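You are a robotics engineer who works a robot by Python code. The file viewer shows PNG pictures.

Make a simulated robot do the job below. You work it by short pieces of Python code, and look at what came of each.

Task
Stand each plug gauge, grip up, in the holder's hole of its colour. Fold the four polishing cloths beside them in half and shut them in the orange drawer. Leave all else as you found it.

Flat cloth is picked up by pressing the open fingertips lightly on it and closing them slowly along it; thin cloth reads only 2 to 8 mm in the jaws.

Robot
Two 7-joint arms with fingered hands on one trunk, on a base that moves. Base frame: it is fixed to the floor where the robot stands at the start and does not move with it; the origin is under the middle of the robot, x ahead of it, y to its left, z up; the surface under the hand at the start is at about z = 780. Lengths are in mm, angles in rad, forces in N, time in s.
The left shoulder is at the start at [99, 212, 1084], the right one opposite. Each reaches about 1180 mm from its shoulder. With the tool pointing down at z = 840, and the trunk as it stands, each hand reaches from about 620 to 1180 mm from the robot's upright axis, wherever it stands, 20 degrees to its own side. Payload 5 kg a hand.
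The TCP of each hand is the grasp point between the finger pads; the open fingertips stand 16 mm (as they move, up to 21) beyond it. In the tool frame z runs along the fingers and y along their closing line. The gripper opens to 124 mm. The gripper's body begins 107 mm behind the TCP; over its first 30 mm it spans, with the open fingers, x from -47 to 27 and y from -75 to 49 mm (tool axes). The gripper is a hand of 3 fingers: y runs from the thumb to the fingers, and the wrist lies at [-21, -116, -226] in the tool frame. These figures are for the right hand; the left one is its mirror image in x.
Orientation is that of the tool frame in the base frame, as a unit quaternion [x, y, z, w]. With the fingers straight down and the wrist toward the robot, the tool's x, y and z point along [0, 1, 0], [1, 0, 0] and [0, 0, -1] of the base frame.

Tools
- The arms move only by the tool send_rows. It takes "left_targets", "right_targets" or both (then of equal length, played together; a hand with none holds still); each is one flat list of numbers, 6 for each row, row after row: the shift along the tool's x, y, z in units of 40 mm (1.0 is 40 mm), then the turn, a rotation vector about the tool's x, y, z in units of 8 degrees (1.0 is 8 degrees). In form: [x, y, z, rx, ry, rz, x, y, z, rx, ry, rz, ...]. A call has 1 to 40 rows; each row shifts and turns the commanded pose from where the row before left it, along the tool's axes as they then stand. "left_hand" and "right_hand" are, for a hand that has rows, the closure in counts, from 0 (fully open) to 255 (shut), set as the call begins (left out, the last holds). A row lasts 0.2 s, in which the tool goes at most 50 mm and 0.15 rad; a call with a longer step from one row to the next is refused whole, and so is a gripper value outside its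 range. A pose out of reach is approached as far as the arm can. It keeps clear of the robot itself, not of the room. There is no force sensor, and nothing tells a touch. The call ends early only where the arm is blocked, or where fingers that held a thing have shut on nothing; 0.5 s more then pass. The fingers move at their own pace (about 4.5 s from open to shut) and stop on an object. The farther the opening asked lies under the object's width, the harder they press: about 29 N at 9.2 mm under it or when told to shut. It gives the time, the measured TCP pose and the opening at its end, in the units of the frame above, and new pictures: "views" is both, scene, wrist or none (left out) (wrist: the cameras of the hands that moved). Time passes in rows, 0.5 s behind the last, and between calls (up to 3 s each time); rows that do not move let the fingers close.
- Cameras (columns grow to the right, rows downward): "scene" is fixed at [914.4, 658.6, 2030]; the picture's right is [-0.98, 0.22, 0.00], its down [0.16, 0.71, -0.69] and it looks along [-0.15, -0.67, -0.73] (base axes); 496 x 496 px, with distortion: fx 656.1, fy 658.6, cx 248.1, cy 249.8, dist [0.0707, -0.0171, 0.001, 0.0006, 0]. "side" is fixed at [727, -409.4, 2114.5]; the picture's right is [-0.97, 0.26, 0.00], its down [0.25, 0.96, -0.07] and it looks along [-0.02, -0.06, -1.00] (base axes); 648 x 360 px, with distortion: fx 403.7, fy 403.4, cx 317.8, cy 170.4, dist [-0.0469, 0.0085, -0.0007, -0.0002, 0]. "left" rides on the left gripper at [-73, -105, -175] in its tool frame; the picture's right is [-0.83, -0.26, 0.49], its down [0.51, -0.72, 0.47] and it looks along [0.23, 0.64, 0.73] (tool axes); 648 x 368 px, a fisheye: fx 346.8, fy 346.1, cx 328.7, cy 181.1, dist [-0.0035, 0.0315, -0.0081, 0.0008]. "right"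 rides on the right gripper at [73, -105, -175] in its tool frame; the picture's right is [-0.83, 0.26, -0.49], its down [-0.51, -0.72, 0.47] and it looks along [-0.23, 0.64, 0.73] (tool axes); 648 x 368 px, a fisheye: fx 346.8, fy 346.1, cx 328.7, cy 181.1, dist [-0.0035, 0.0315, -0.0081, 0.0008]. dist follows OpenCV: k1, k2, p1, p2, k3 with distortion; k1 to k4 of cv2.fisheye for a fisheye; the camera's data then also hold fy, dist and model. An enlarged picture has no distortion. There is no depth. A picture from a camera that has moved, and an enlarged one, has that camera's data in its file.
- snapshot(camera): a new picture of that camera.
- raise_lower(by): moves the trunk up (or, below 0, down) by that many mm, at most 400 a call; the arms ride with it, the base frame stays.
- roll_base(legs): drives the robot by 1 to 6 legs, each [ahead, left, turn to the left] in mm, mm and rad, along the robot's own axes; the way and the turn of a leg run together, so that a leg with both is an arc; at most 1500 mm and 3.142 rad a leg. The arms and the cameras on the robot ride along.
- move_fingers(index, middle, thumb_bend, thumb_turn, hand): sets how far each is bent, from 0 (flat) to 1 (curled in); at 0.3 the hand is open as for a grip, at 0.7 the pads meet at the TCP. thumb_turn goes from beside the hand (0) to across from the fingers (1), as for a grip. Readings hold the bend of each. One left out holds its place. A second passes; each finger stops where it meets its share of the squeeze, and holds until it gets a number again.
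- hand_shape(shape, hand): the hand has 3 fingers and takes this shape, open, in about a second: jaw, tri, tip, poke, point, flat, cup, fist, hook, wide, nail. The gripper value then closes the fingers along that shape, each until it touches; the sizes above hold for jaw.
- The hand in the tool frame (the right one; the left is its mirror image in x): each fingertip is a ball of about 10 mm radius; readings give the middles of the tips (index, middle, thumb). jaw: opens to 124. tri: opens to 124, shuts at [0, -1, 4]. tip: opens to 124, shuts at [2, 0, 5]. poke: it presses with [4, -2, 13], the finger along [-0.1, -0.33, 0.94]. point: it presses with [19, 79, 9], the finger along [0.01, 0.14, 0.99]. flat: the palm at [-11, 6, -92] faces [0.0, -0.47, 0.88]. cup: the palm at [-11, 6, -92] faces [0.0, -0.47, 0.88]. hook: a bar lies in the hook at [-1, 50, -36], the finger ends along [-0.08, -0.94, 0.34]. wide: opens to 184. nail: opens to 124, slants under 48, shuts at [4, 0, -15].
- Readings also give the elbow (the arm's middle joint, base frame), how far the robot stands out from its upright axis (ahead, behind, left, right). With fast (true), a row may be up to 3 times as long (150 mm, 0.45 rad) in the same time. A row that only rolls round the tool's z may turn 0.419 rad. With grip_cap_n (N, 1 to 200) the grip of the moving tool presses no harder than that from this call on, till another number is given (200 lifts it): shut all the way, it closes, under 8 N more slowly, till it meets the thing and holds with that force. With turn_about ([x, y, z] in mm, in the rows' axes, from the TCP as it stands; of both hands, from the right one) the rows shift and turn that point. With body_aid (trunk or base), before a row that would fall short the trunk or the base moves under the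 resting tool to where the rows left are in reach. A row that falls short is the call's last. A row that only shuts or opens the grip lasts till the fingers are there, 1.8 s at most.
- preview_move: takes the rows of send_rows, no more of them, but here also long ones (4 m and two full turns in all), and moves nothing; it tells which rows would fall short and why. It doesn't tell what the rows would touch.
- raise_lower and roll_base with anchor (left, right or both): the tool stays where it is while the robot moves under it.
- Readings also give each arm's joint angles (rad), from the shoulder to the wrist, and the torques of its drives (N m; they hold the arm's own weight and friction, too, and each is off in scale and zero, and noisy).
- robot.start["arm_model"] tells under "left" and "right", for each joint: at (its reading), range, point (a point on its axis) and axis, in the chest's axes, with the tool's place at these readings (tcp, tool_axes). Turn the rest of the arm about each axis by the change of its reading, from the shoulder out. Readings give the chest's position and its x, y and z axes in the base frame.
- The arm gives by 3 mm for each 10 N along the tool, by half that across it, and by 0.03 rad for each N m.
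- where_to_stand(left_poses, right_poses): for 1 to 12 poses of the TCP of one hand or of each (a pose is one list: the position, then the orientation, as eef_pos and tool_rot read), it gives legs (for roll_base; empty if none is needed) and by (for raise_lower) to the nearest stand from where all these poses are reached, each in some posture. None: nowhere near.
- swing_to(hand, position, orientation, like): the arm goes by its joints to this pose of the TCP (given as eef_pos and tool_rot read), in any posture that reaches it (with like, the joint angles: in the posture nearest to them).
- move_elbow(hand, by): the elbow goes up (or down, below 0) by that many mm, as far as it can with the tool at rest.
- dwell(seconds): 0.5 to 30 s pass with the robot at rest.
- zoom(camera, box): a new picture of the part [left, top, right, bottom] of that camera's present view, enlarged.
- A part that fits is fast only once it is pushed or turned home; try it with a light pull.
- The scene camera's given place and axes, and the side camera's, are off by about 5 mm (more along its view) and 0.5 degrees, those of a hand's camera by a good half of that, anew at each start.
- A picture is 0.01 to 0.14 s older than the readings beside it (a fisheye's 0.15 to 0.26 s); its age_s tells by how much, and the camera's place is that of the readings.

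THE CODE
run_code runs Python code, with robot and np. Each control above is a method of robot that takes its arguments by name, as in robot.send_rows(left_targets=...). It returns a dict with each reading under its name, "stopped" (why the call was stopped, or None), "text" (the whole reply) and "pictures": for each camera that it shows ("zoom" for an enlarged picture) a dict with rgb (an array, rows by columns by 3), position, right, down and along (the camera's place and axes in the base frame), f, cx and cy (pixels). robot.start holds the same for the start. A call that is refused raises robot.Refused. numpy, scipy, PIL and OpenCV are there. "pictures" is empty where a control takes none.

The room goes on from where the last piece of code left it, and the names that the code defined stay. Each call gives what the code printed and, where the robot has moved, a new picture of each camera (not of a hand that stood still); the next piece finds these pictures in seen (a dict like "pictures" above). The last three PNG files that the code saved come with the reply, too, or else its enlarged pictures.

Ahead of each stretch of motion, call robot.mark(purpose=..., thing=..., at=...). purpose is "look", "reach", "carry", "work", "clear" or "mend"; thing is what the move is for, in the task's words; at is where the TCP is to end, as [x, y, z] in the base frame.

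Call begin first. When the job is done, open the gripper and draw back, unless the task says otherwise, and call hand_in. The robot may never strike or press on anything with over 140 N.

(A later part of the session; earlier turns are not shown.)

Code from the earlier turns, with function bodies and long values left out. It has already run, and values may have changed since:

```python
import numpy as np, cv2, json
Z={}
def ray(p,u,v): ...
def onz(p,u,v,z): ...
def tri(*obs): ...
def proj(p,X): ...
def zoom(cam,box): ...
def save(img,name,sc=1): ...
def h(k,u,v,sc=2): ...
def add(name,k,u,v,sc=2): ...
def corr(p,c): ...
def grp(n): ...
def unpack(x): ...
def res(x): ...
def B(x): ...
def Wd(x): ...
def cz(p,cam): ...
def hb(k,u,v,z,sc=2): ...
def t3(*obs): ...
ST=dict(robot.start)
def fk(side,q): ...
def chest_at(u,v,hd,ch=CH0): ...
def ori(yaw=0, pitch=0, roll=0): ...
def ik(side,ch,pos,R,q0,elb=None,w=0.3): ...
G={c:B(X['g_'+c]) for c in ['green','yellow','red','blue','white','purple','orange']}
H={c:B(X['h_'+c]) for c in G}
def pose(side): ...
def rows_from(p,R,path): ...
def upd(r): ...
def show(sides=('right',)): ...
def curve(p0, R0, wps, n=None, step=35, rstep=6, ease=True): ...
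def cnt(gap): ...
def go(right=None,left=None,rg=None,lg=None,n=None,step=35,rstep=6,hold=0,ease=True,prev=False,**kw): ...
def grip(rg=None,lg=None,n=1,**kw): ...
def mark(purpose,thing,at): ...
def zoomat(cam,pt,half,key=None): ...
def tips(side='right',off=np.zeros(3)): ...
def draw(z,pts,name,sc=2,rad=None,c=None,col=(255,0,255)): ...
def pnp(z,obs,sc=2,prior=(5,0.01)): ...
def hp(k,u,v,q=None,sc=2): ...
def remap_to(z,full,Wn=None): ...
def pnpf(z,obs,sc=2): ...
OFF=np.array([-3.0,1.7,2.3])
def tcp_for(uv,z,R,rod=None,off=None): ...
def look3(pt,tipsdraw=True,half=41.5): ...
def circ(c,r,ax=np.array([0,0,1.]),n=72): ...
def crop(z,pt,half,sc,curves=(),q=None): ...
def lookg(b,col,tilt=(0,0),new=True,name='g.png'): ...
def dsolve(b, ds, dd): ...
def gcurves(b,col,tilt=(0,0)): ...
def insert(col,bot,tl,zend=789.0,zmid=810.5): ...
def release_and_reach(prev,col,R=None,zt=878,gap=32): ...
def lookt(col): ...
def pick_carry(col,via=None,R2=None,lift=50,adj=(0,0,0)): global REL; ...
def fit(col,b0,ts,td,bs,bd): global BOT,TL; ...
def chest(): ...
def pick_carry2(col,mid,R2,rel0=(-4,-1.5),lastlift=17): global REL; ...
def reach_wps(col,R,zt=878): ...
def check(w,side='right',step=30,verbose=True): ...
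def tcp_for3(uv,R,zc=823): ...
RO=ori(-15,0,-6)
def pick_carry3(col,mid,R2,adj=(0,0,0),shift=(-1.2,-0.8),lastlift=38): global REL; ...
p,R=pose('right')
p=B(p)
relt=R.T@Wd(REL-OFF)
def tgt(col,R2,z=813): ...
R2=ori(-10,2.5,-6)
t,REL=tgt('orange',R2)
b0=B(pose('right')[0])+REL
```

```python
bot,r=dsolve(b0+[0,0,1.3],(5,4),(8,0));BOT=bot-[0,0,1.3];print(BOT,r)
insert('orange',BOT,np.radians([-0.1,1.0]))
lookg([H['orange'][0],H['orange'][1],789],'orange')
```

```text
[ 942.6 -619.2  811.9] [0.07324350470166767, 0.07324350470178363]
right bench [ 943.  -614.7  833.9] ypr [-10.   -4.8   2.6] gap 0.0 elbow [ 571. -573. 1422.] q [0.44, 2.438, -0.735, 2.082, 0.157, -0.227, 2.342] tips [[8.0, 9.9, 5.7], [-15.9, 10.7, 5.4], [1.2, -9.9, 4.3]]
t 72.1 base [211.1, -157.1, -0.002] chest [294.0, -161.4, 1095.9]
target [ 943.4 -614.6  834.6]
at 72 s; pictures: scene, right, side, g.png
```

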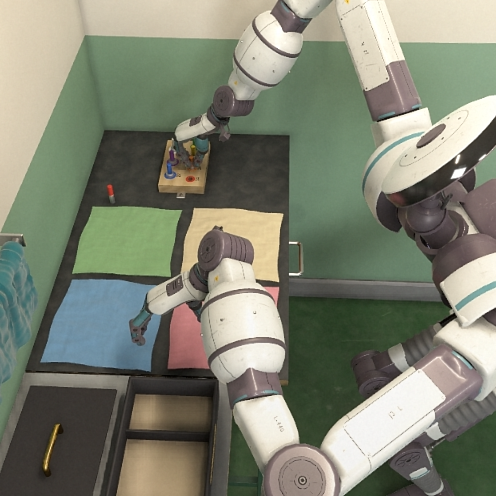

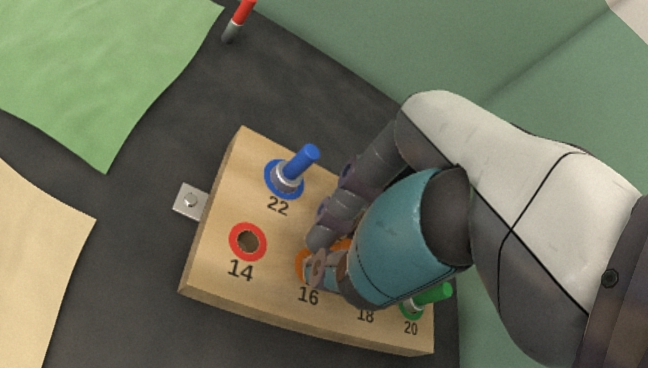

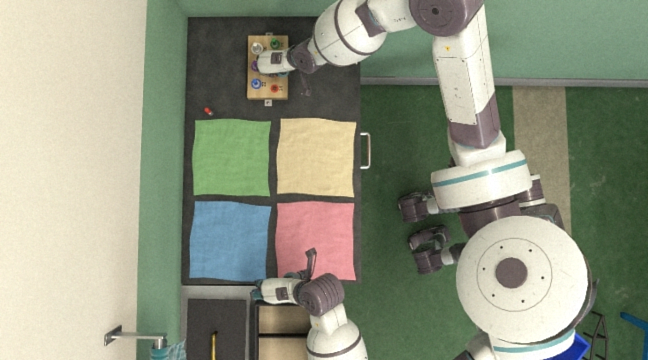

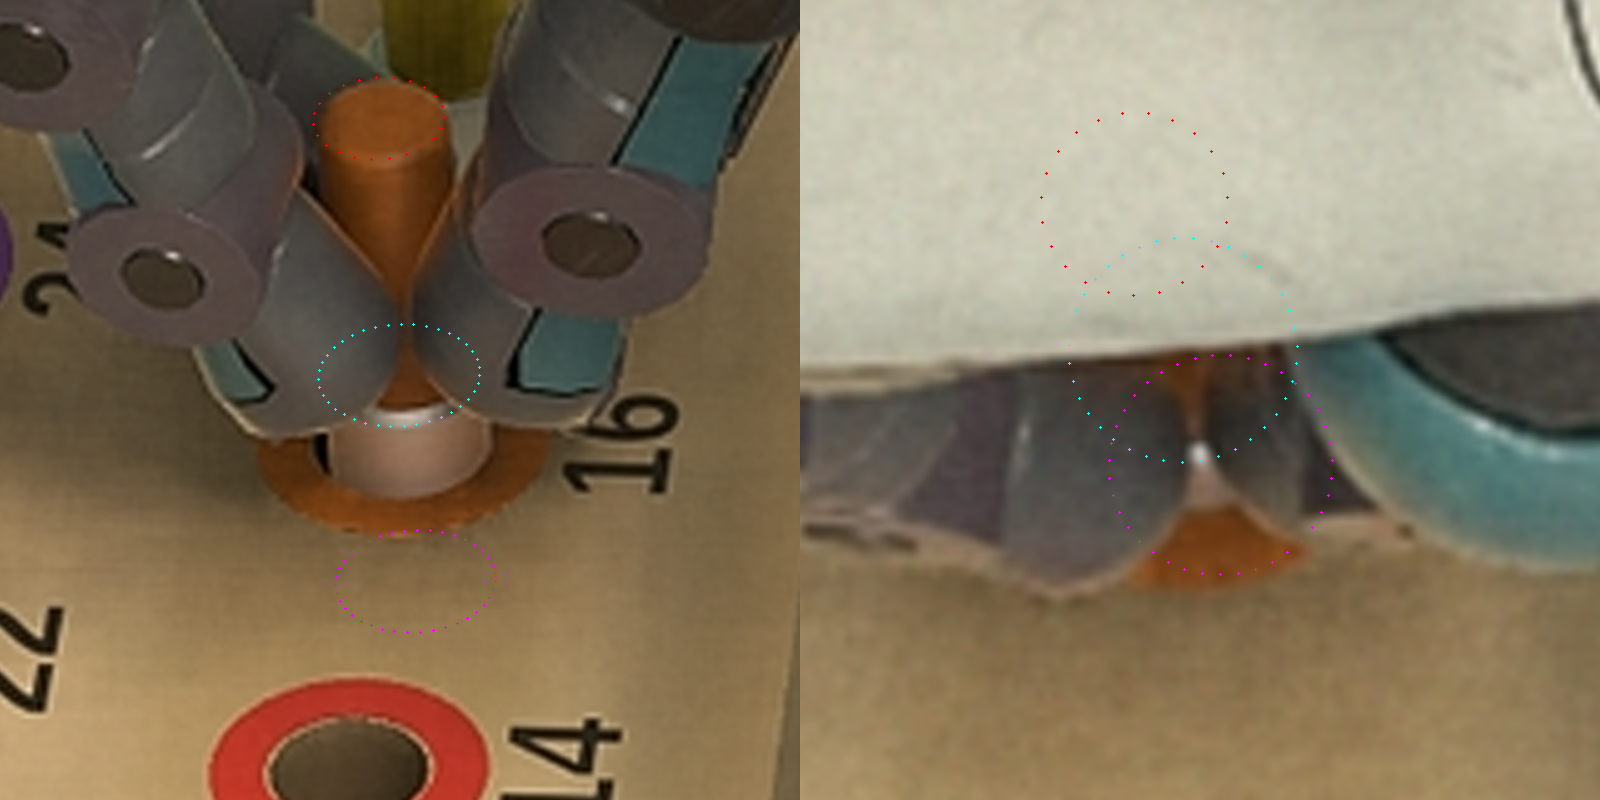

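```python
p,R0=pose('right');p=B(p)
th=np.array([H['red'][0]+3,H['red'][1]+3,858])
for yaw,roll in ((15,0),(20,3)):
    RR_=ori(yaw,0,roll);t=tcp_for3(G['red'],RR_)
    wR=[(p+[0,0,28],R0),(p+[18,8,50],ori(-2,1,-2)),(t+[-26,-10,50],RR_),(t+[0,0,28],RR_),(t,RR_)]
    check(wR+[(t+[0,0,24],RR_),(t+[-24,-6,48],RR_),(th+[24,14,16],ori(5,2,roll)),(th,ori(0,2,roll)),(th-[0,0,24],None)])
```

```text
26 every row is in reach
right fingertips at the last pose, as now bent (base frame): [[780.0, -785.0, 830.0], [775.0, -809.0, 829.0], [758.0, -787.0, 830.0]]
0 [ 0.45  2.46 -0.74  2.08  0.16 -0.21  2.35] 0.0 [ 567. -566. 1429.] [ 818. -596. 1065.]
2 [ 0.48  2.49 -0.75  2.07  0.16 -0.13  2.34] 0.0 [ 554. -558. 1442.] [ 821. -601. 1090.]
4 [ 0.5   2.46 -0.72  1.99  0.12  0.02  2.3 ] 0.0 [ 551. -569. 1435.] [ 846. -615. 1108.]
6 [ 0.41  2.45 -0.61  1.91  0.11  0.07  2.3 ] 0.0 [ 581. -563. 1424.] [ 890. -601. 1108.]
8 [ 0.29  2.45 -0.47  1.81  0.11  0.14  2.3 ] 0.0 [ 625. -549. 1409.] [ 948. -576. 1106.]
10 [ 0.15  2.44 -0.34  1.67  0.11  0.22  2.29] 0.0 [ 667. -535. 1386.] [1007. -554. 1103.]
12 [ 0.01  2.43 -0.23  1.56  0.12  0.24  2.29] 0.0 [ 707. -526. 1354.] [1051. -540. 1075.]
14 [ 0.03  2.44 -0.24  1.57  0.12  0.25  2.29] 0.0 [ 702. -525. 1361.] [1047. -541. 1085.]
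16 [ 0.18  2.44 -0.35  1.72  0.11  0.19  2.29] 0.0 [ 660. -540. 1389.] [ 994. -551. 1098.]
18 [ 0.32  2.43 -0.47  1.87  0.11  0.09  2.28] 0.0 [ 614. -559. 1408.] [ 930. -563. 1097.]
20 [ 0.46  2.42 -0.6   2.    0.1   0.02  2.26] 0.0 [ 568. -577. 1419.] [ 871. -577. 1096.]
22 [ 0.54  2.42 -0.7   2.07  0.1  -0.04  2.27] 0.0 [ 540. -587. 1424.] [ 830. -587. 1089.]
24 [ 0.52  2.39 -0.71  2.09  0.1  -0.1   2.27] 0.0 [ 547. -596. 1412.] [ 823. -587. 1066.]
26 every row is in reach
right fingertips at the last pose, as now bent (base frame): [[780.0, -785.0, 831.0], [775.0, -809.0, 828.0], [759.0, -787.0, 830.0]]
0 [ 0.45  2.46 -0.74  2.08  0.16 -0.21  2.35] 0.0 [ 567. -566. 1429.] [ 818. -596. 1065.]
2 [ 0.48  2.49 -0.75  2.07  0.16 -0.13  2.34] 0.0 [ 554. -558. 1442.] [ 820. -601. 1090.]
4 [ 0.5   2.46 -0.72  1.99  0.12  0.02  2.3 ] 0.0 [ 550. -570. 1434.] [ 846. -616. 1108.]
6 [ 0.43  2.43 -0.62  1.9   0.1   0.11  2.28] 0.0 [ 577. -572. 1419.] [ 891. -608. 1108.]
8 [ 0.3   2.4  -0.46  1.78  0.09  0.2   2.27] 0.0 [ 619. -567. 1397.] [ 952. -589. 1106.]
10 [ 0.16  2.38 -0.31  1.63  0.08  0.31  2.24] 0.0 [ 661. -561. 1369.] [1015. -573. 1102.]
12 [ 0.01  2.36 -0.18  1.51  0.09  0.35  2.23] 0.0 [ 702. -552. 1335.] [1060. -560. 1074.]
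14 [ 0.03  2.37 -0.2   1.52  0.08  0.35  2.23] 0.0 [ 696. -552. 1342.] [1056. -561. 1083.]
16 [ 0.19  2.37 -0.33  1.67  0.09  0.28  2.24] 0.0 [ 653. -565. 1372.] [1000. -570. 1097.]
18 [ 0.34  2.38 -0.47  1.84  0.1   0.17  2.25] 0.0 [ 606. -579. 1395.] [ 934. -579. 1096.]
20 [ 0.49  2.38 -0.61  1.97  0.1   0.08  2.25] 0.0 [ 561. -592. 1409.] [ 873. -590. 1095.]
22 [ 0.57  2.39 -0.71  2.05  0.11  0.    2.25] 0.0 [ 532. -601. 1414.] [ 830. -599. 1087.]
24 [ 0.56  2.36 -0.72  2.07  0.11 -0.06  2.26] 0.0 [ 536. -611. 1402.] [ 823. -598. 1064.]
at 72 s; pictures: scene, side
```

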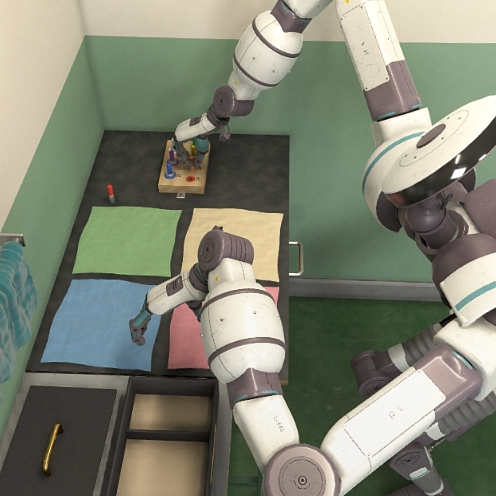

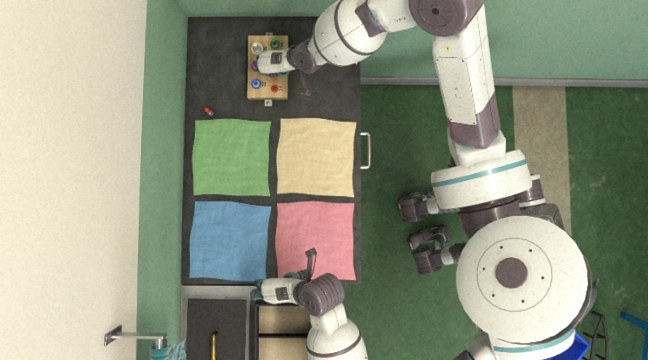

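```python
RR_=ori(14,0,0);ROD=np.array([-3.8,1.6,0]);t=tcp_for3(G['red'],RR_)
mark('clear','orange plug gauge',p+[0,0,45])
grip(rg=cnt(30),n=1)
mark('reach','red plug gauge',t)
go(right=[(p+[0,0,28],R0),(p+[18,8,50],ori(-2,1,-2)),(t+[-26,-10,52],RR_),(t+[0,0,28],RR_),(t,RR_)],step=26);show();print(t);lookt('red')
```

```text
right bench [1157.5 -489.2  824.8] ypr [14.4  0.1 -0.2] gap 29.0 elbow [ 716. -529. 1340.] q [-0.03, 2.416, -0.209, 1.559, 0.119, 0.208, 2.286] tips [[8.3, 24.9, 5.3], [-16.0, 24.7, 5.1], [-0.6, -25.7, 4.1]]
t 76.7 base [211.2, -157.1, -0.002] chest [294.3, -161.4, 1095.8]
[1157.7 -489.5  825.4]
rod in tool [-4.1  1.7  4.1]
at 77 s; pictures: scene, right, side, g.png
```

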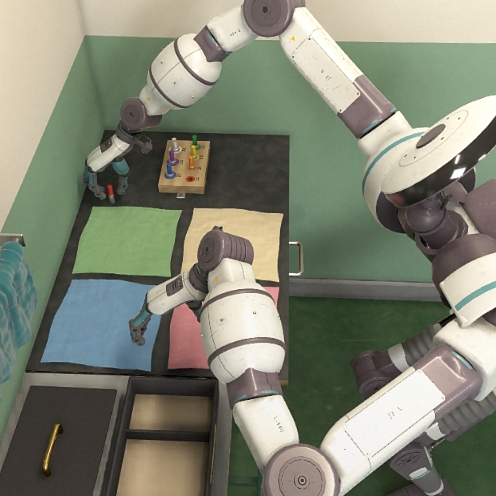

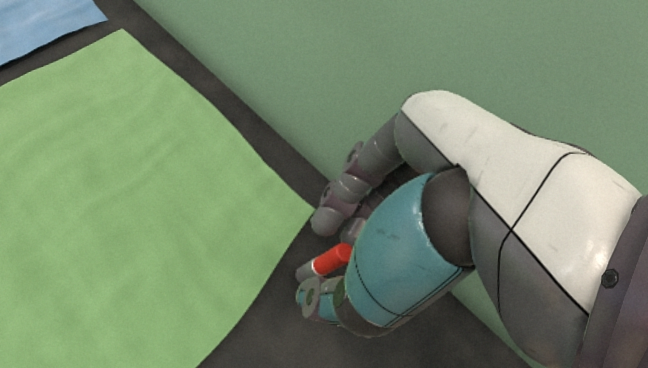

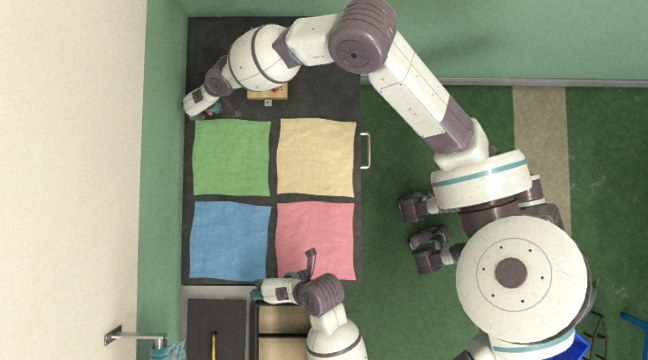

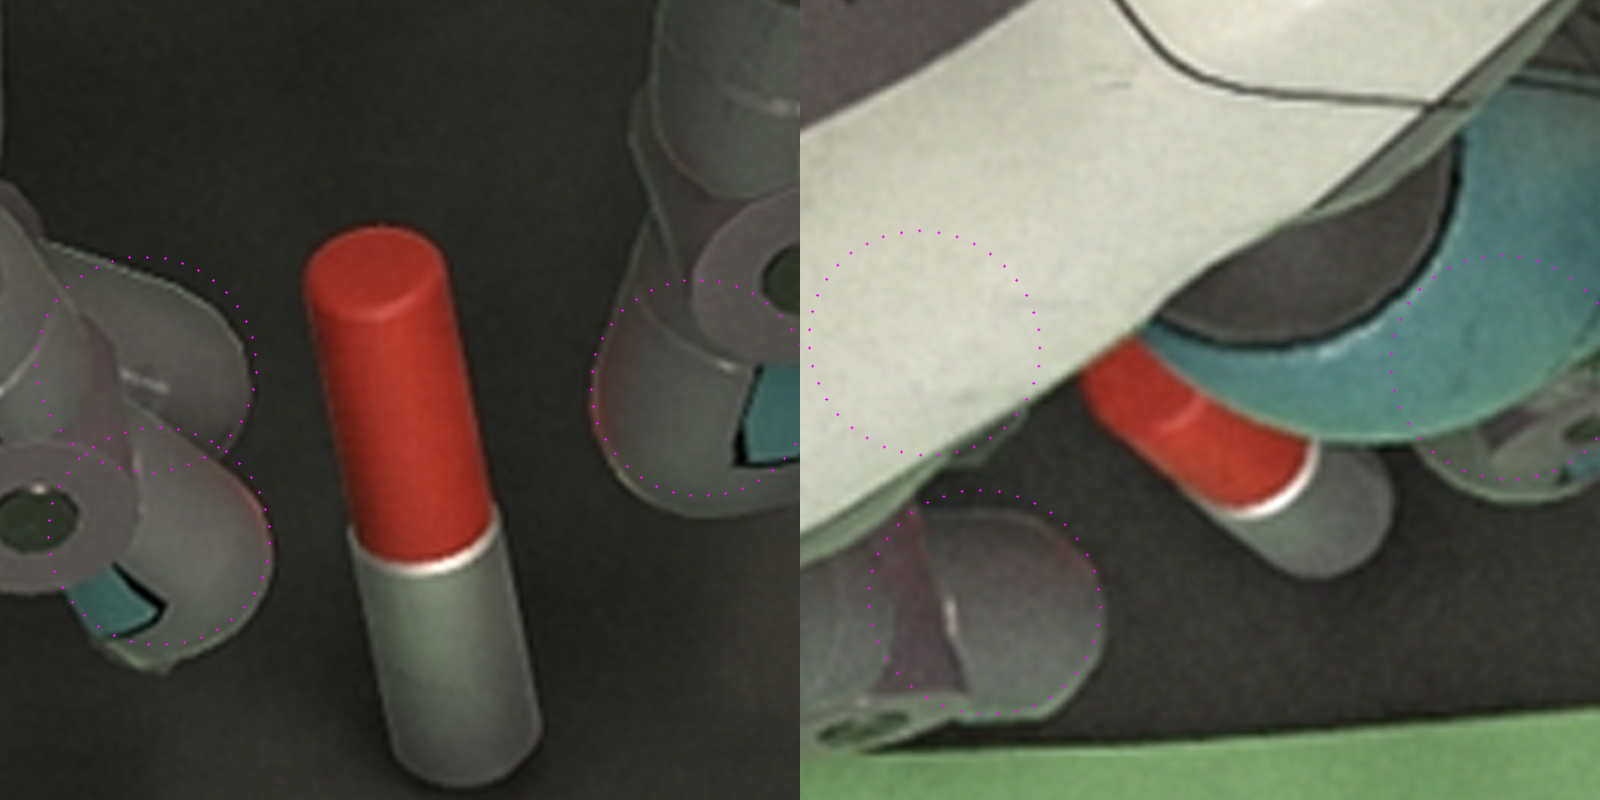

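```python
b0=pick_carry3('red',[([0,0,24],RR_),([-24,-4,48],RR_),([-165,-42,50],ori(5,1.5,0))],ori(0,2,0),adj=(0.2,-1.5,0.5),shift=(-1.2,-1.2),lastlift=14)
```

```text
tips [[7.9, 6.7, 6.4], [-15.8, 9.9, 5.7], [-0.5, -15.6, 4.2]]
right bench [ 944.  -564.5  857.7] ypr [0.1 0.2 2.3] gap 0.8 elbow [ 536. -594. 1419.] q [0.553, 2.405, -0.717, 2.096, 0.164, -0.086, 2.21] tips [[9.3, 4.9, 4.3], [-16.7, 10.1, 5.5], [1.0, -11.7, 2.9]]
t 81.7 base [211.1, -157.1, -0.002] chest [294.1, -161.4, 1095.8]
foot guess [ 943.6 -567.3  811.8] hole [ 943.2 -568.3  808. ]
at 82 s; pictures: scene, right, side, g.png, t3.png
```

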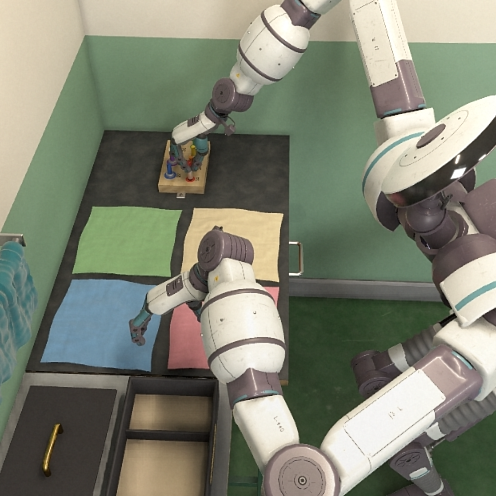

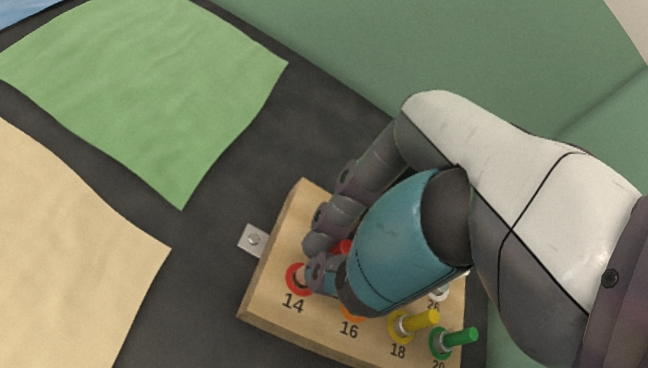

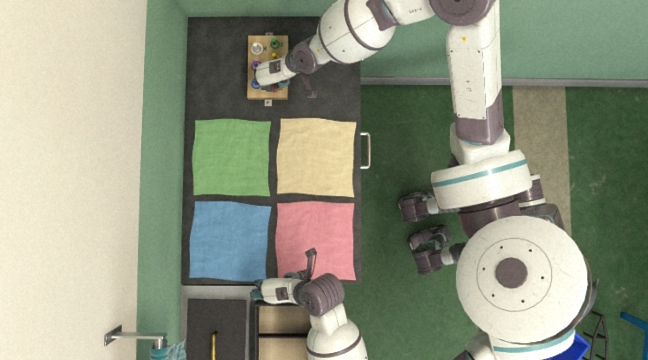

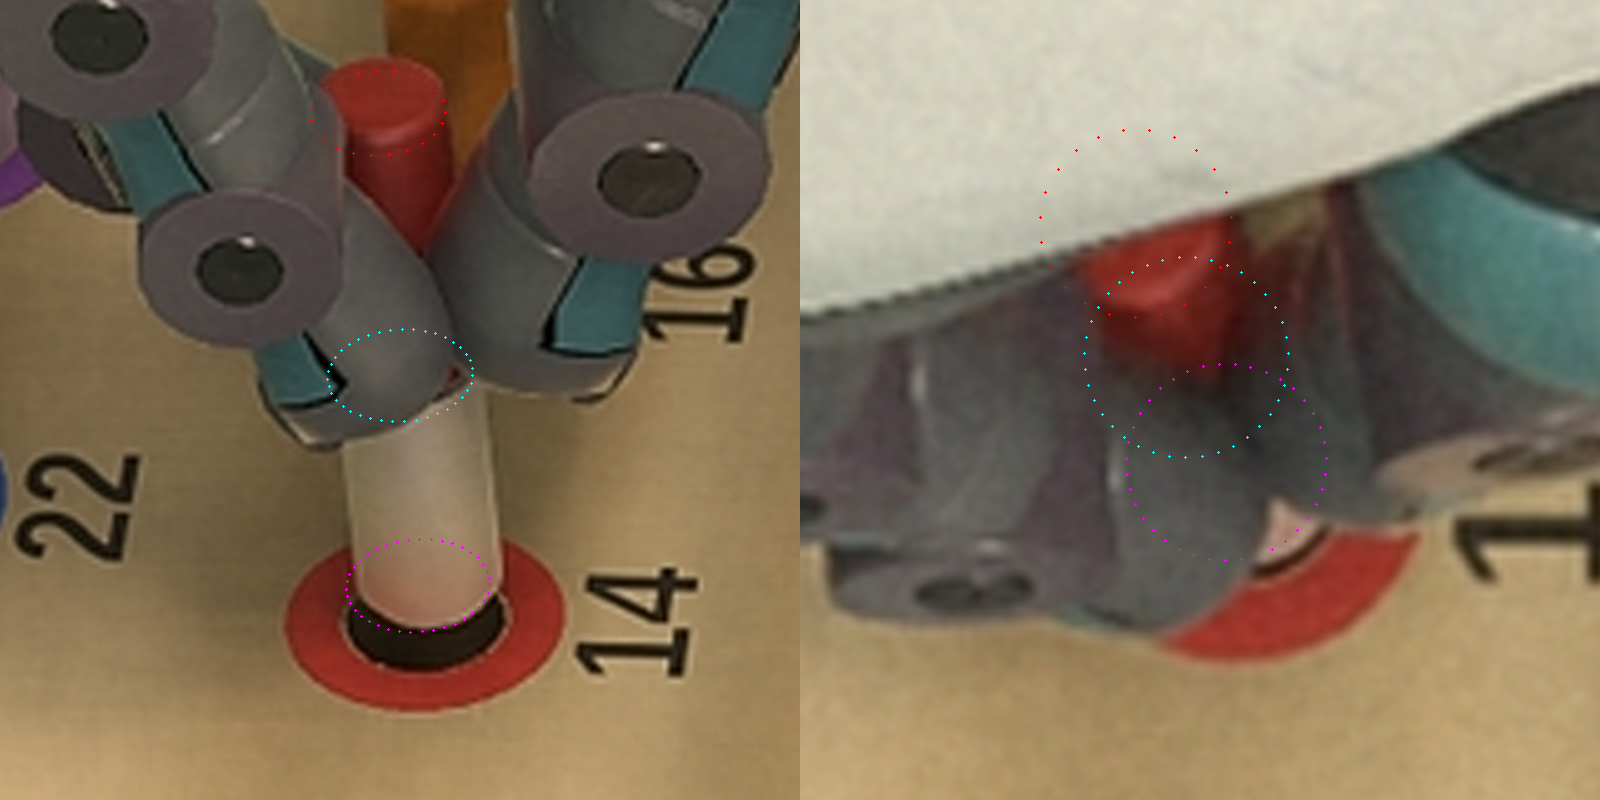

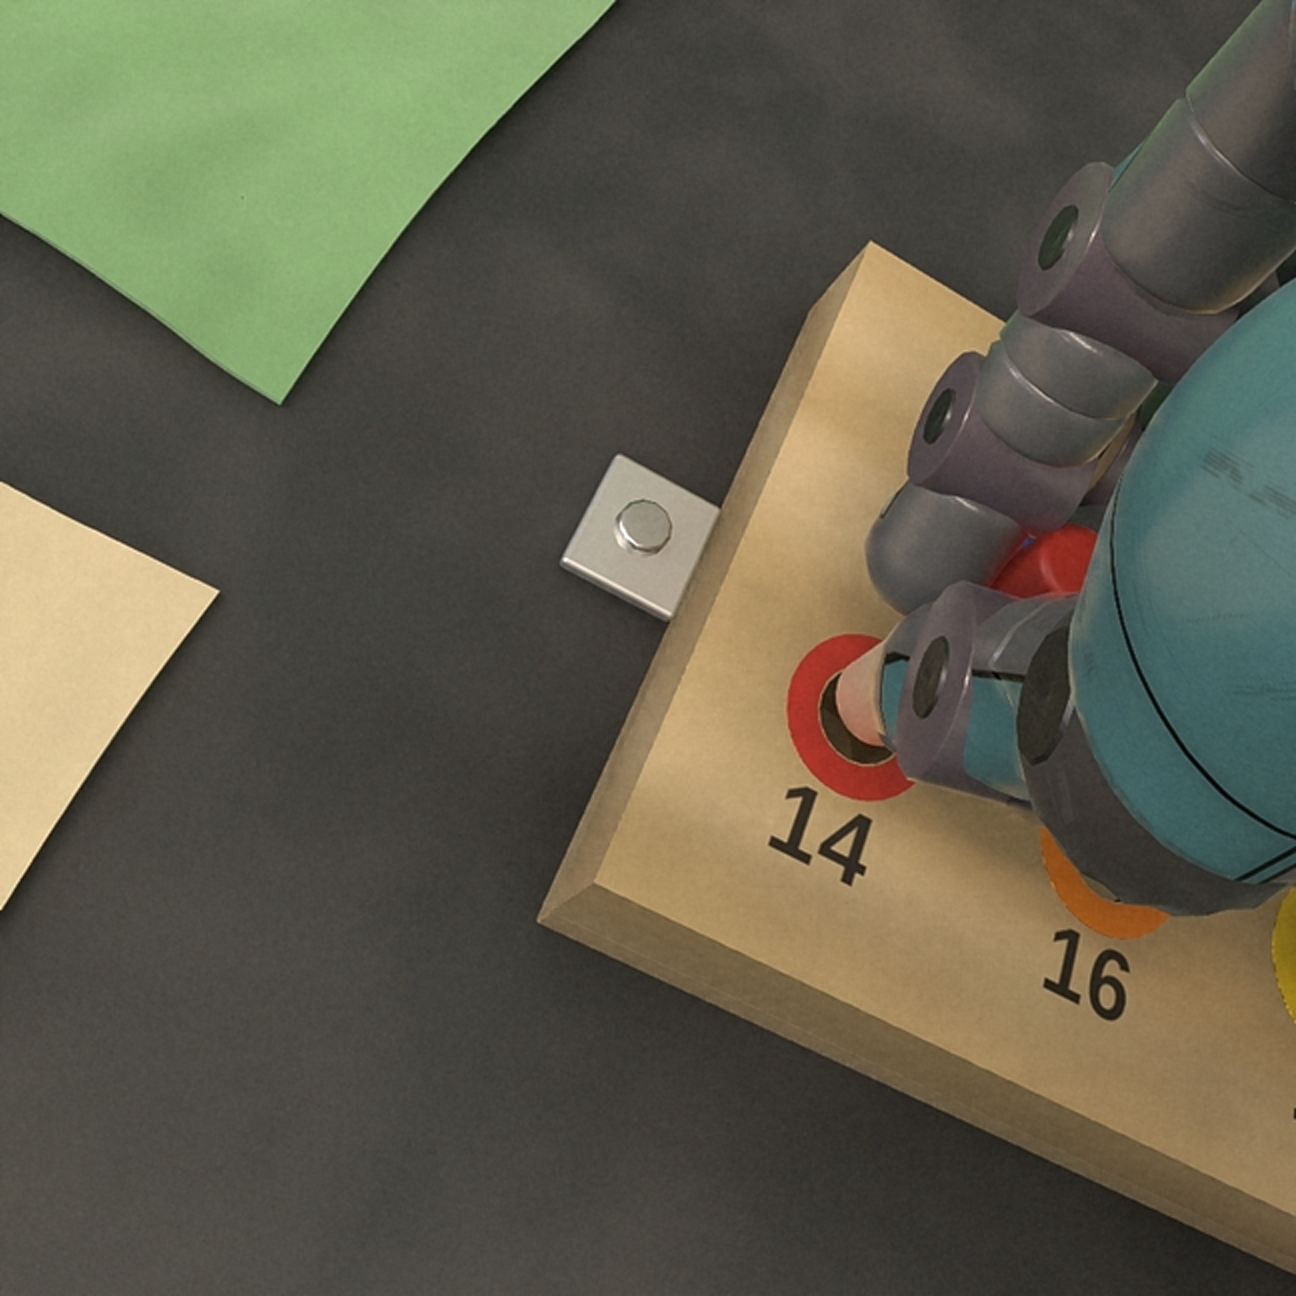

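```python
fit('red',b0,(0,-10),(0,-4),(10,-3),(13,2))
```

```text
top [ 943.4 -567.2  872. ] foot [ 942.5 -567.   812.4] res [0.1 0. ] tilt [ 0.9 -0.2] len 59.605578952787674 off hole [-0.6  1.2  4.3]
at 82 s; pictures: g.png
```

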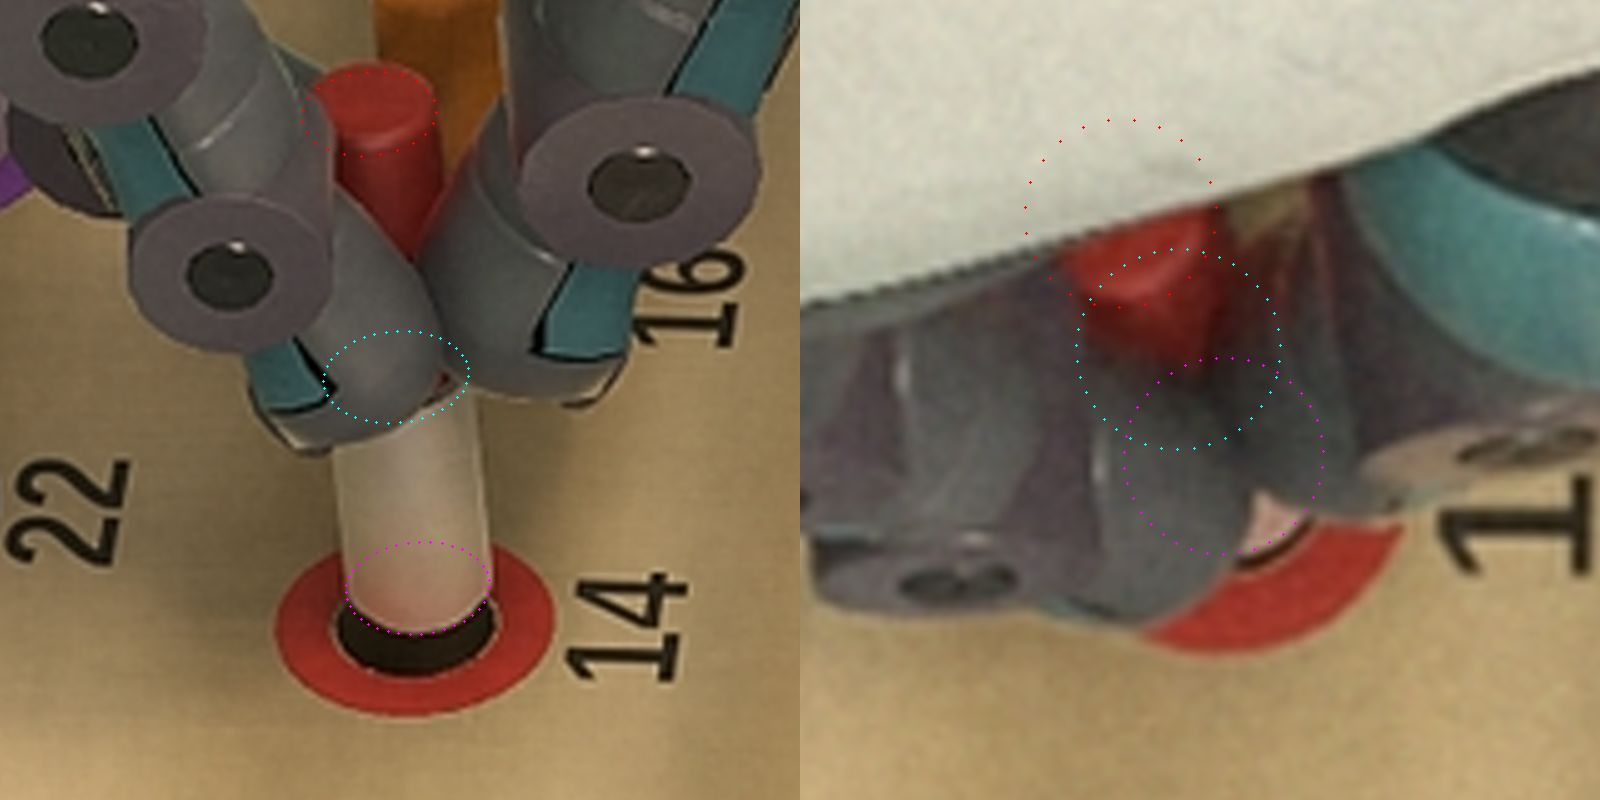

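```python
insert('red',BOT+[0,0.1,0.2],np.radians([0.7,-0.6]))
lookg([H['red'][0],H['red'][1],789],'red')
```

```text
right bench [ 943.8 -566.5  834.6] ypr [ 0.  -0.3  2.8] gap 0.8 elbow [ 546. -603. 1404.] q [0.531, 2.367, -0.717, 2.1, 0.033, -0.136, 2.314] tips [[7.7, 4.9, 4.9], [-16.7, 10.1, 5.5], [1.0, -11.7, 2.9]]
t 84.0 base [211.2, -157.1, -0.002] chest [294.1, -161.0, 1095.4]
target [ 944.  -565.4  834.1]
at 84 s; pictures: scene, right, side, g.png
```

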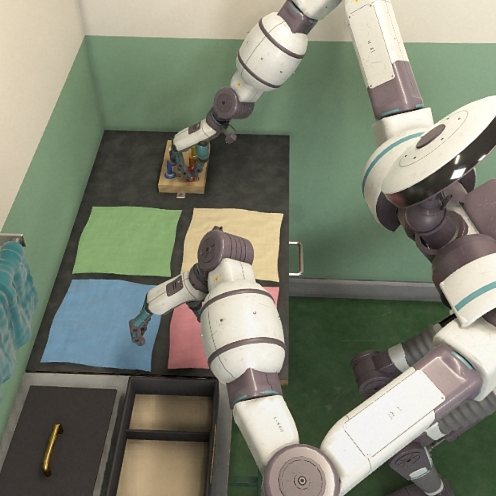

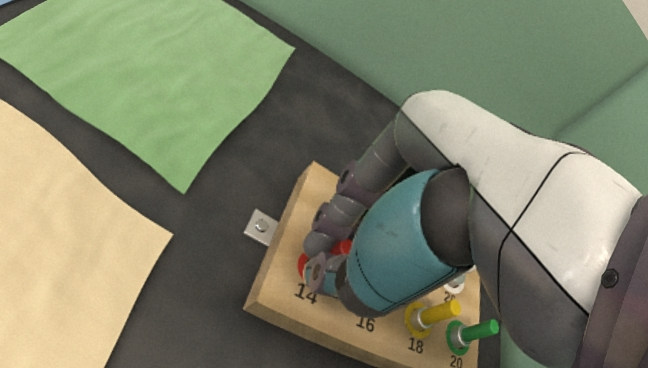

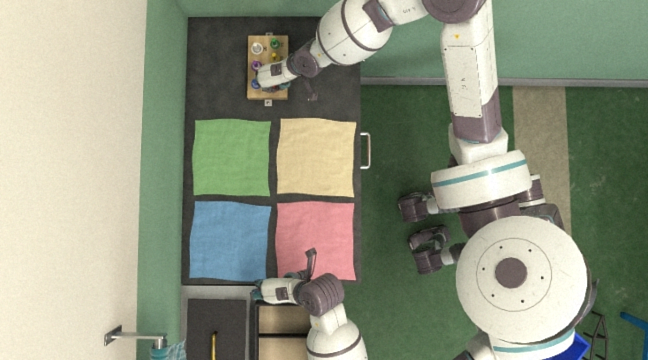

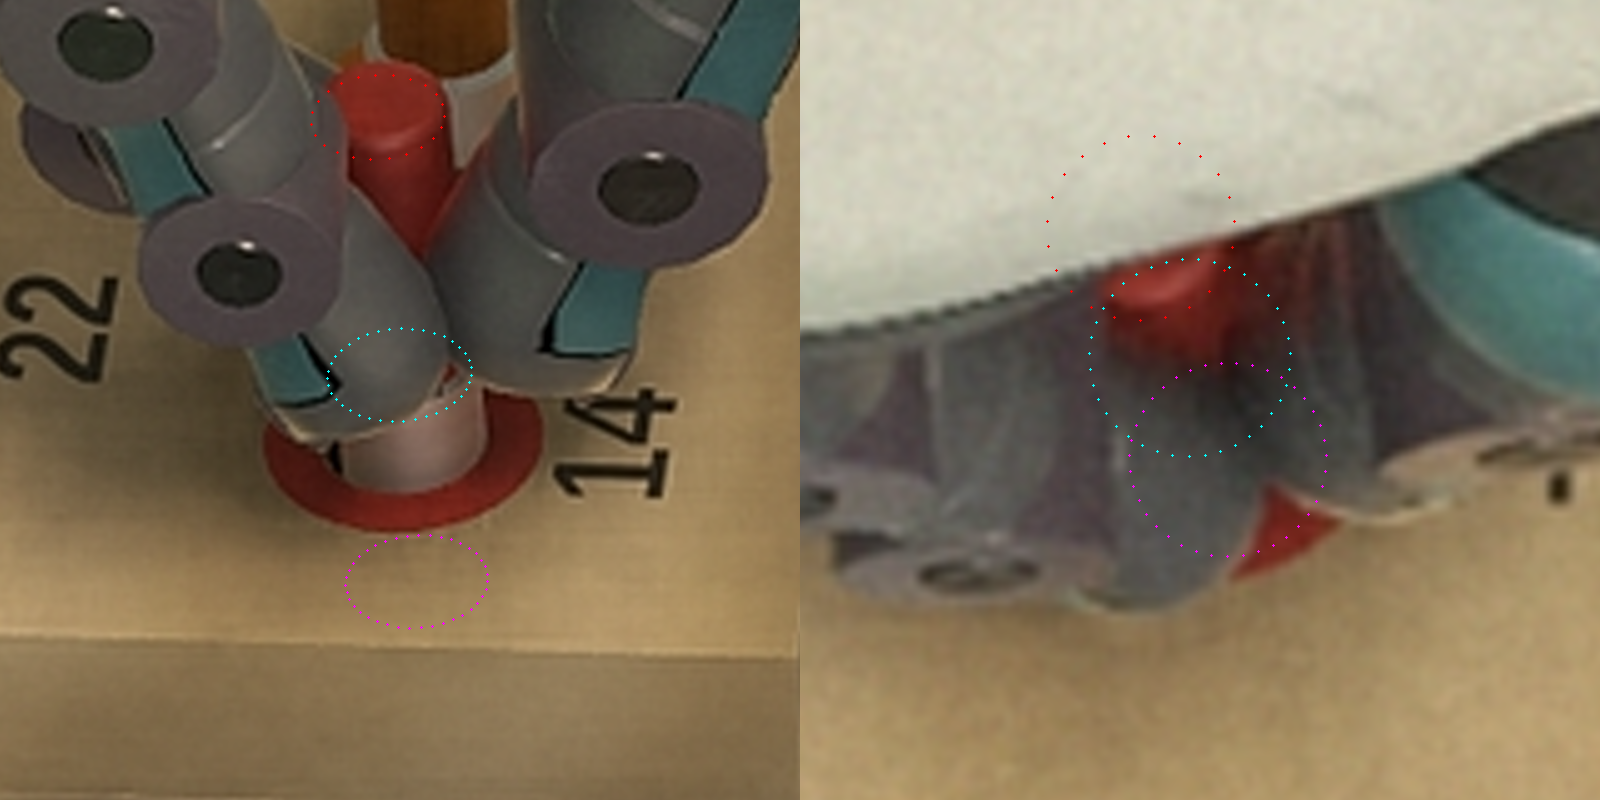

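```python
print('drawer bottom-left corner',t3(h('r1',258,382),h('l1',808,1094)))
def onu(k,u,v,uu,sc=2):
    p,a,b=h(k,u,v,sc);o,d=ray(cz(p,p['cam']),a,b);o=B(o);d=B(d);return o+d*(uu-o[0])/d[0]
for uu in (660,665,670,675):
    print(uu,'BL',onu('r1',258,382,uu),onu('l1',808,1094,uu),'TL',onu('r1',163,198,uu),'BR',onu('r1',1230,1233,uu),'post',onu('r3',497,362,uu),onu('r3',866,690,uu))
print('edge lower',onu('l1',279,1107,658.5),onu('l1',261,1087,658.5))
sn=robot.snapshot(camera='scene')['pictures']['scene']
Z['k1']=zoom('scene',[300,280,496,476]);Z['k1']['cam']='scene';save(Z['k1'],'k1.png',2)
Z['k2']=zoom('side',[350,170,550,290]);Z['k2']['cam']='side';save(Z['k2'],'k2.png',2)
```

```text
drawer bottom-left corner (array([661.5, -67.7, 659.5]), array([0.3, 0.3]))
660 BL [660.  -73.5 665.8] [660.  -66.1 665.5] TL [660.  -72.4 754. ] BR [ 660.  -687.7  658.7] post [ 660.  -318.3  691.6] [ 660.  -438.7  688. ]
665 BL [665.  -57.5 648.5] [665.  -72.6 640.1] TL [665.  -56.2 741. ] BR [ 665.  -701.1  641.1] post [ 665.  -314.   675.5] [ 665.  -440.1  671.8]
670 BL [670.  -41.4 631.2] [670.  -79.2 614.7] TL [670.  -40.1 727.9] BR [ 670.  -714.5  623.4] post [ 670.  -309.6  659.5] [ 670.  -441.5  655.6]
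675 BL [675.  -25.3 613.9] [675.  -85.7 589.3] TL [675.  -23.9 714.9] BR [ 675.  -727.9  605.8] post [ 675.  -305.3  643.4] [ 675.  -443.   639.4]
edge lower [658.5  70.  758.7] [658.5  70.1 781.2]
at 84 s; pictures: k1.png, k2.png
```

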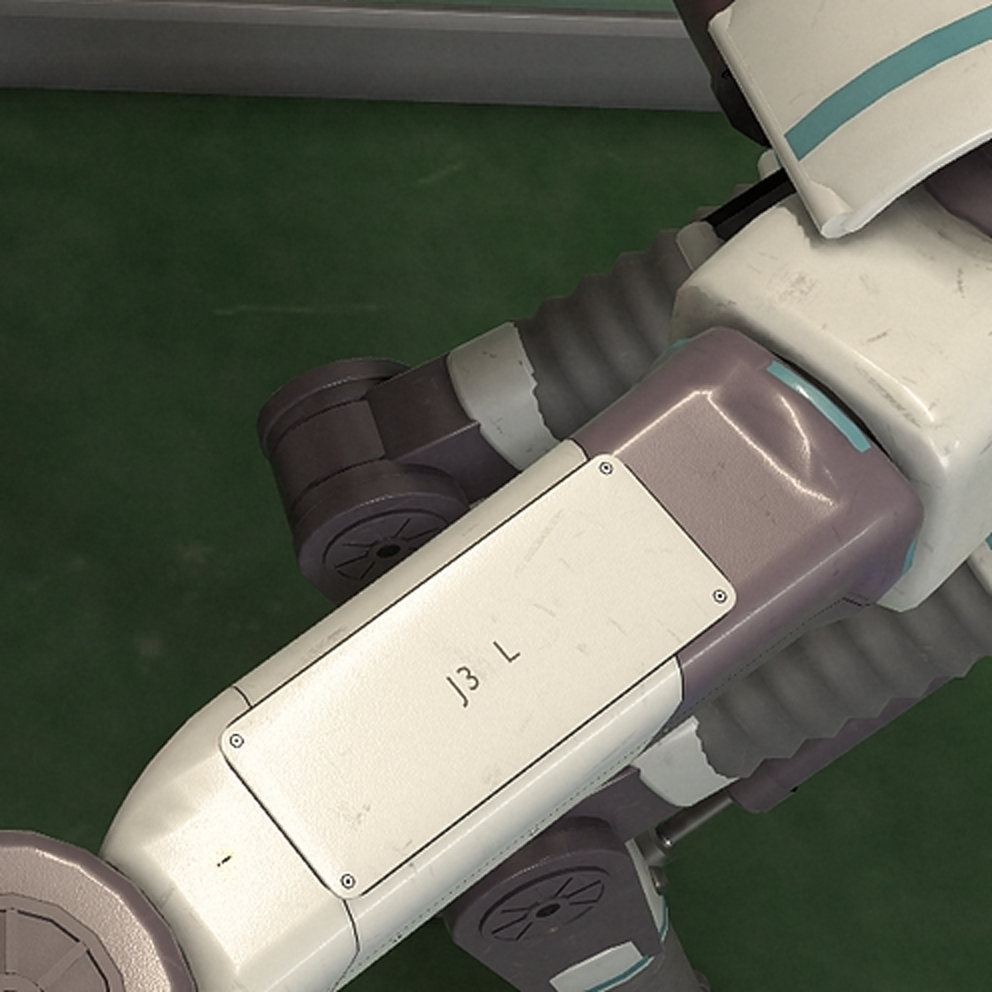

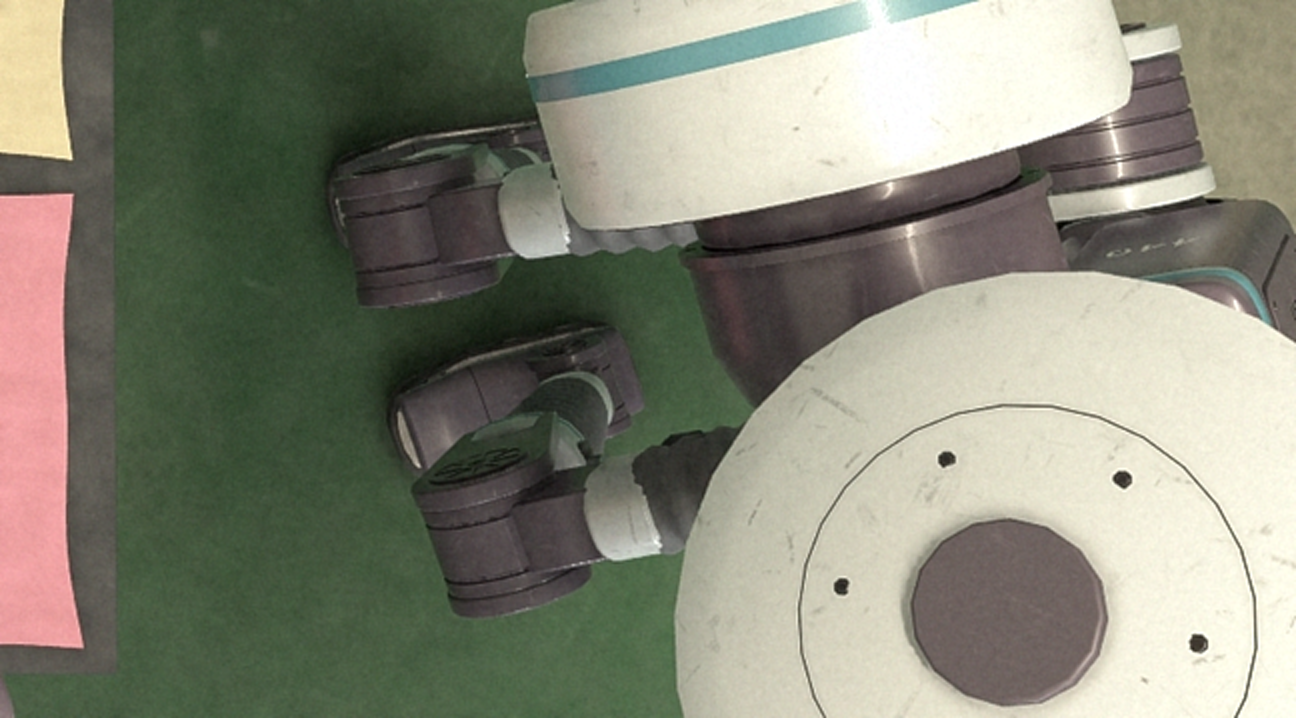

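```python
print('knee R side disc',t3(h('k1',388,551),h('k2',428,296)))
print('knee L side disc',t3(h('k1',547,910),h('k2',520,600)))
print('chest plate front',t3(h('k1',832,228),h('k2',585,225)))
def postures(side,ch,pos,R,branch='normal',n=14):
    out=[];q=np.array([2.05,0.6,-1.39,1.8,0.86,-1.5,1.48]) if branch=='normal' else np.array([0.5,2.3,-0.7,2.0,0.7,-0.2,1.6])
    q0,e,pts=ik(side,ch,pos,R,q)
    return q0,e,pts
def swivel_range(side,ch,pos,R,q0):
    res_=[]
    for dz in (-1,1):
        q=q0.copy();_,_,pts=ik(side,ch,pos,R,q);z=pts[3][2];best=(q,pts)
        for k in range(25):
            z+=dz*25;q2,e,pts=ik(side,ch,pos,R,q,elb=z,w=0.1)
            if e>0.8 or abs(pts[3][2]-z)>20: break
            q=q2;best=(q,pts)
        res_.append(best)
    return res_
np.set_printoptions(precision=2)
for stn in [(0,-150,0),(0,-60,-12)]:
    ch=chest_at(*stn);print(stn)
    for nm,(u,v,z) in dict(blue=(1084,-68,797),green=(1084,-342,797),pink=(806,-68,797),yellow=(806,-342,797),d1=(590,-250,690),d2=(500,-250,690),d3=(400,-250,790)).items():
        for side,dv in (('left',100),('right',-100)):
            q,e,pts=postures(side,ch,Wd([u,v+dv,z]),ori(0))
            print(' ',nm,side,q,round(e,1),pts[3].round())
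np.set_printoptions(precision=1)
```

```text
knee R side disc (array([ 404.8, -118.6,  458.3]), array([0.5, 0.5]))
knee L side disc (array([345.8,  88.2, 463.7]), array([1., 1.]))
chest plate front (array([ 285.6, -167. ,  678.3]), array([74.5, 74.5]))
(0, -150, 0)
  blue left [ 2.04  0.38 -1.34  0.83  1.04 -1.02  0.51] 0.0 [ 552.  206. 1019.]
  blue right [ 2.07  0.14 -1.38  0.71  0.97 -1.04  0.66] 0.0 [ 575. -393. 1026.]
  green left [ 2.09 -0.12 -1.36  0.41  0.96 -1.01  0.63] 0.0 [ 568.  -32. 1038.]
  green right [ 2.03  0.48 -1.28  0.79  1.11 -0.99  0.34] 0.0 [ 534. -553. 1017.]
  pink left [ 2.    0.88 -1.45  1.9   0.87 -1.25  1.1 ] 0.0 [ 425.  408. 1022.]
  pink right [ 2.03  0.58 -1.48  1.83  0.81 -1.4   1.28] 0.0 [ 512. -595. 1013.]
  yellow left [ 2.04  0.37 -1.5   1.71  0.79 -1.46  1.36] 0.0 [ 553.  200. 1012.]
  yellow right [ 1.98  1.05 -1.42  1.88  0.95 -1.14  0.93] 0.0 [ 361. -760. 1031.]
  d1 left [ 1.84  0.63 -1.63  2.27  0.52 -1.61  1.65] 0.0 [480. 314. 937.]
  d1 right [ 1.81  1.13 -1.6   2.38  0.52 -1.28  1.42] 0.0 [ 318. -779.  992.]
  d2 left [ 1.79  0.61 -1.69  2.45  0.45 -1.77  1.77] 0.0 [477. 305. 915.]
  d2 right [ 0.97  1.04 -0.76  2.49  0.44 -1.49  1.12] 28.5 [ 211. -762.  845.]
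  d3 left [ 2.06  0.34 -1.67  2.49  0.94 -1.99  2.07] 71.4 [ 556.  189. 1013.]
  d3 right [ 1.33  1.12 -0.8   2.49  0.99 -1.63  1.12] 135.5 [ 268. -780.  921.]
(0, -60, -12)
  blue left [ 2.03  0.62 -1.37  1.05  0.99 -1.08  0.73] 0.0 [ 590.  284. 1022.]
  blue right [ 2.1  -0.21 -1.25  0.23  1.05 -0.92  0.27] 0.0 [ 530. -252. 1047.]
  green left [ 2.08  0.1  -1.4   0.61  0.91 -1.09  0.83] 0.0 [ 610.   40. 1033.]
  green right [ 2.1   0.05 -1.06  0.16  1.15 -0.88 -0.15] 8.7 [ 523. -378. 1052.]
  pink left [ 1.99  1.02 -1.44  2.    0.83 -1.34  1.26] 0.0 [ 491.  449. 1028.]
  pink right [ 2.03  0.47 -1.49  1.74  0.85 -1.3   1.13] 0.0 [ 444. -557. 1013.]
  yellow left [ 2.03  0.47 -1.48  1.73  0.78 -1.53  1.46] 0.0 [ 607.  214. 1013.]
  yellow right [ 1.99  0.86 -1.41  1.69  1.03 -1.07  0.71] 0.0 [ 309. -689. 1019.]
  d1 left [ 1.82  0.65 -1.61  2.28  0.54 -1.72  1.79] 0.0 [560. 306. 934.]
  d1 right [ 1.85  1.04 -1.59  2.25  0.62 -1.14  1.2 ] 0.0 [ 220. -727.  989.]
  d2 left [ 1.77  0.59 -1.66  2.43  0.49 -1.9   1.93] 0.0 [560. 278. 907.]
  d2 right [ 1.8   1.17 -1.63  2.45  0.51 -1.18  1.28] 0.0 [ 162. -746.  995.]
  d3 left [ 2.18  0.28 -1.77  2.49  1.06 -1.99  2.39] 49.5 [ 621.  126. 1066.]
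  d3 right [ 1.15  1.15 -0.61  2.49  0.98 -1.44  0.86] 87.2 [  92. -734.  913.]
at 84 s; pictures: none, as the robot has not moved
```

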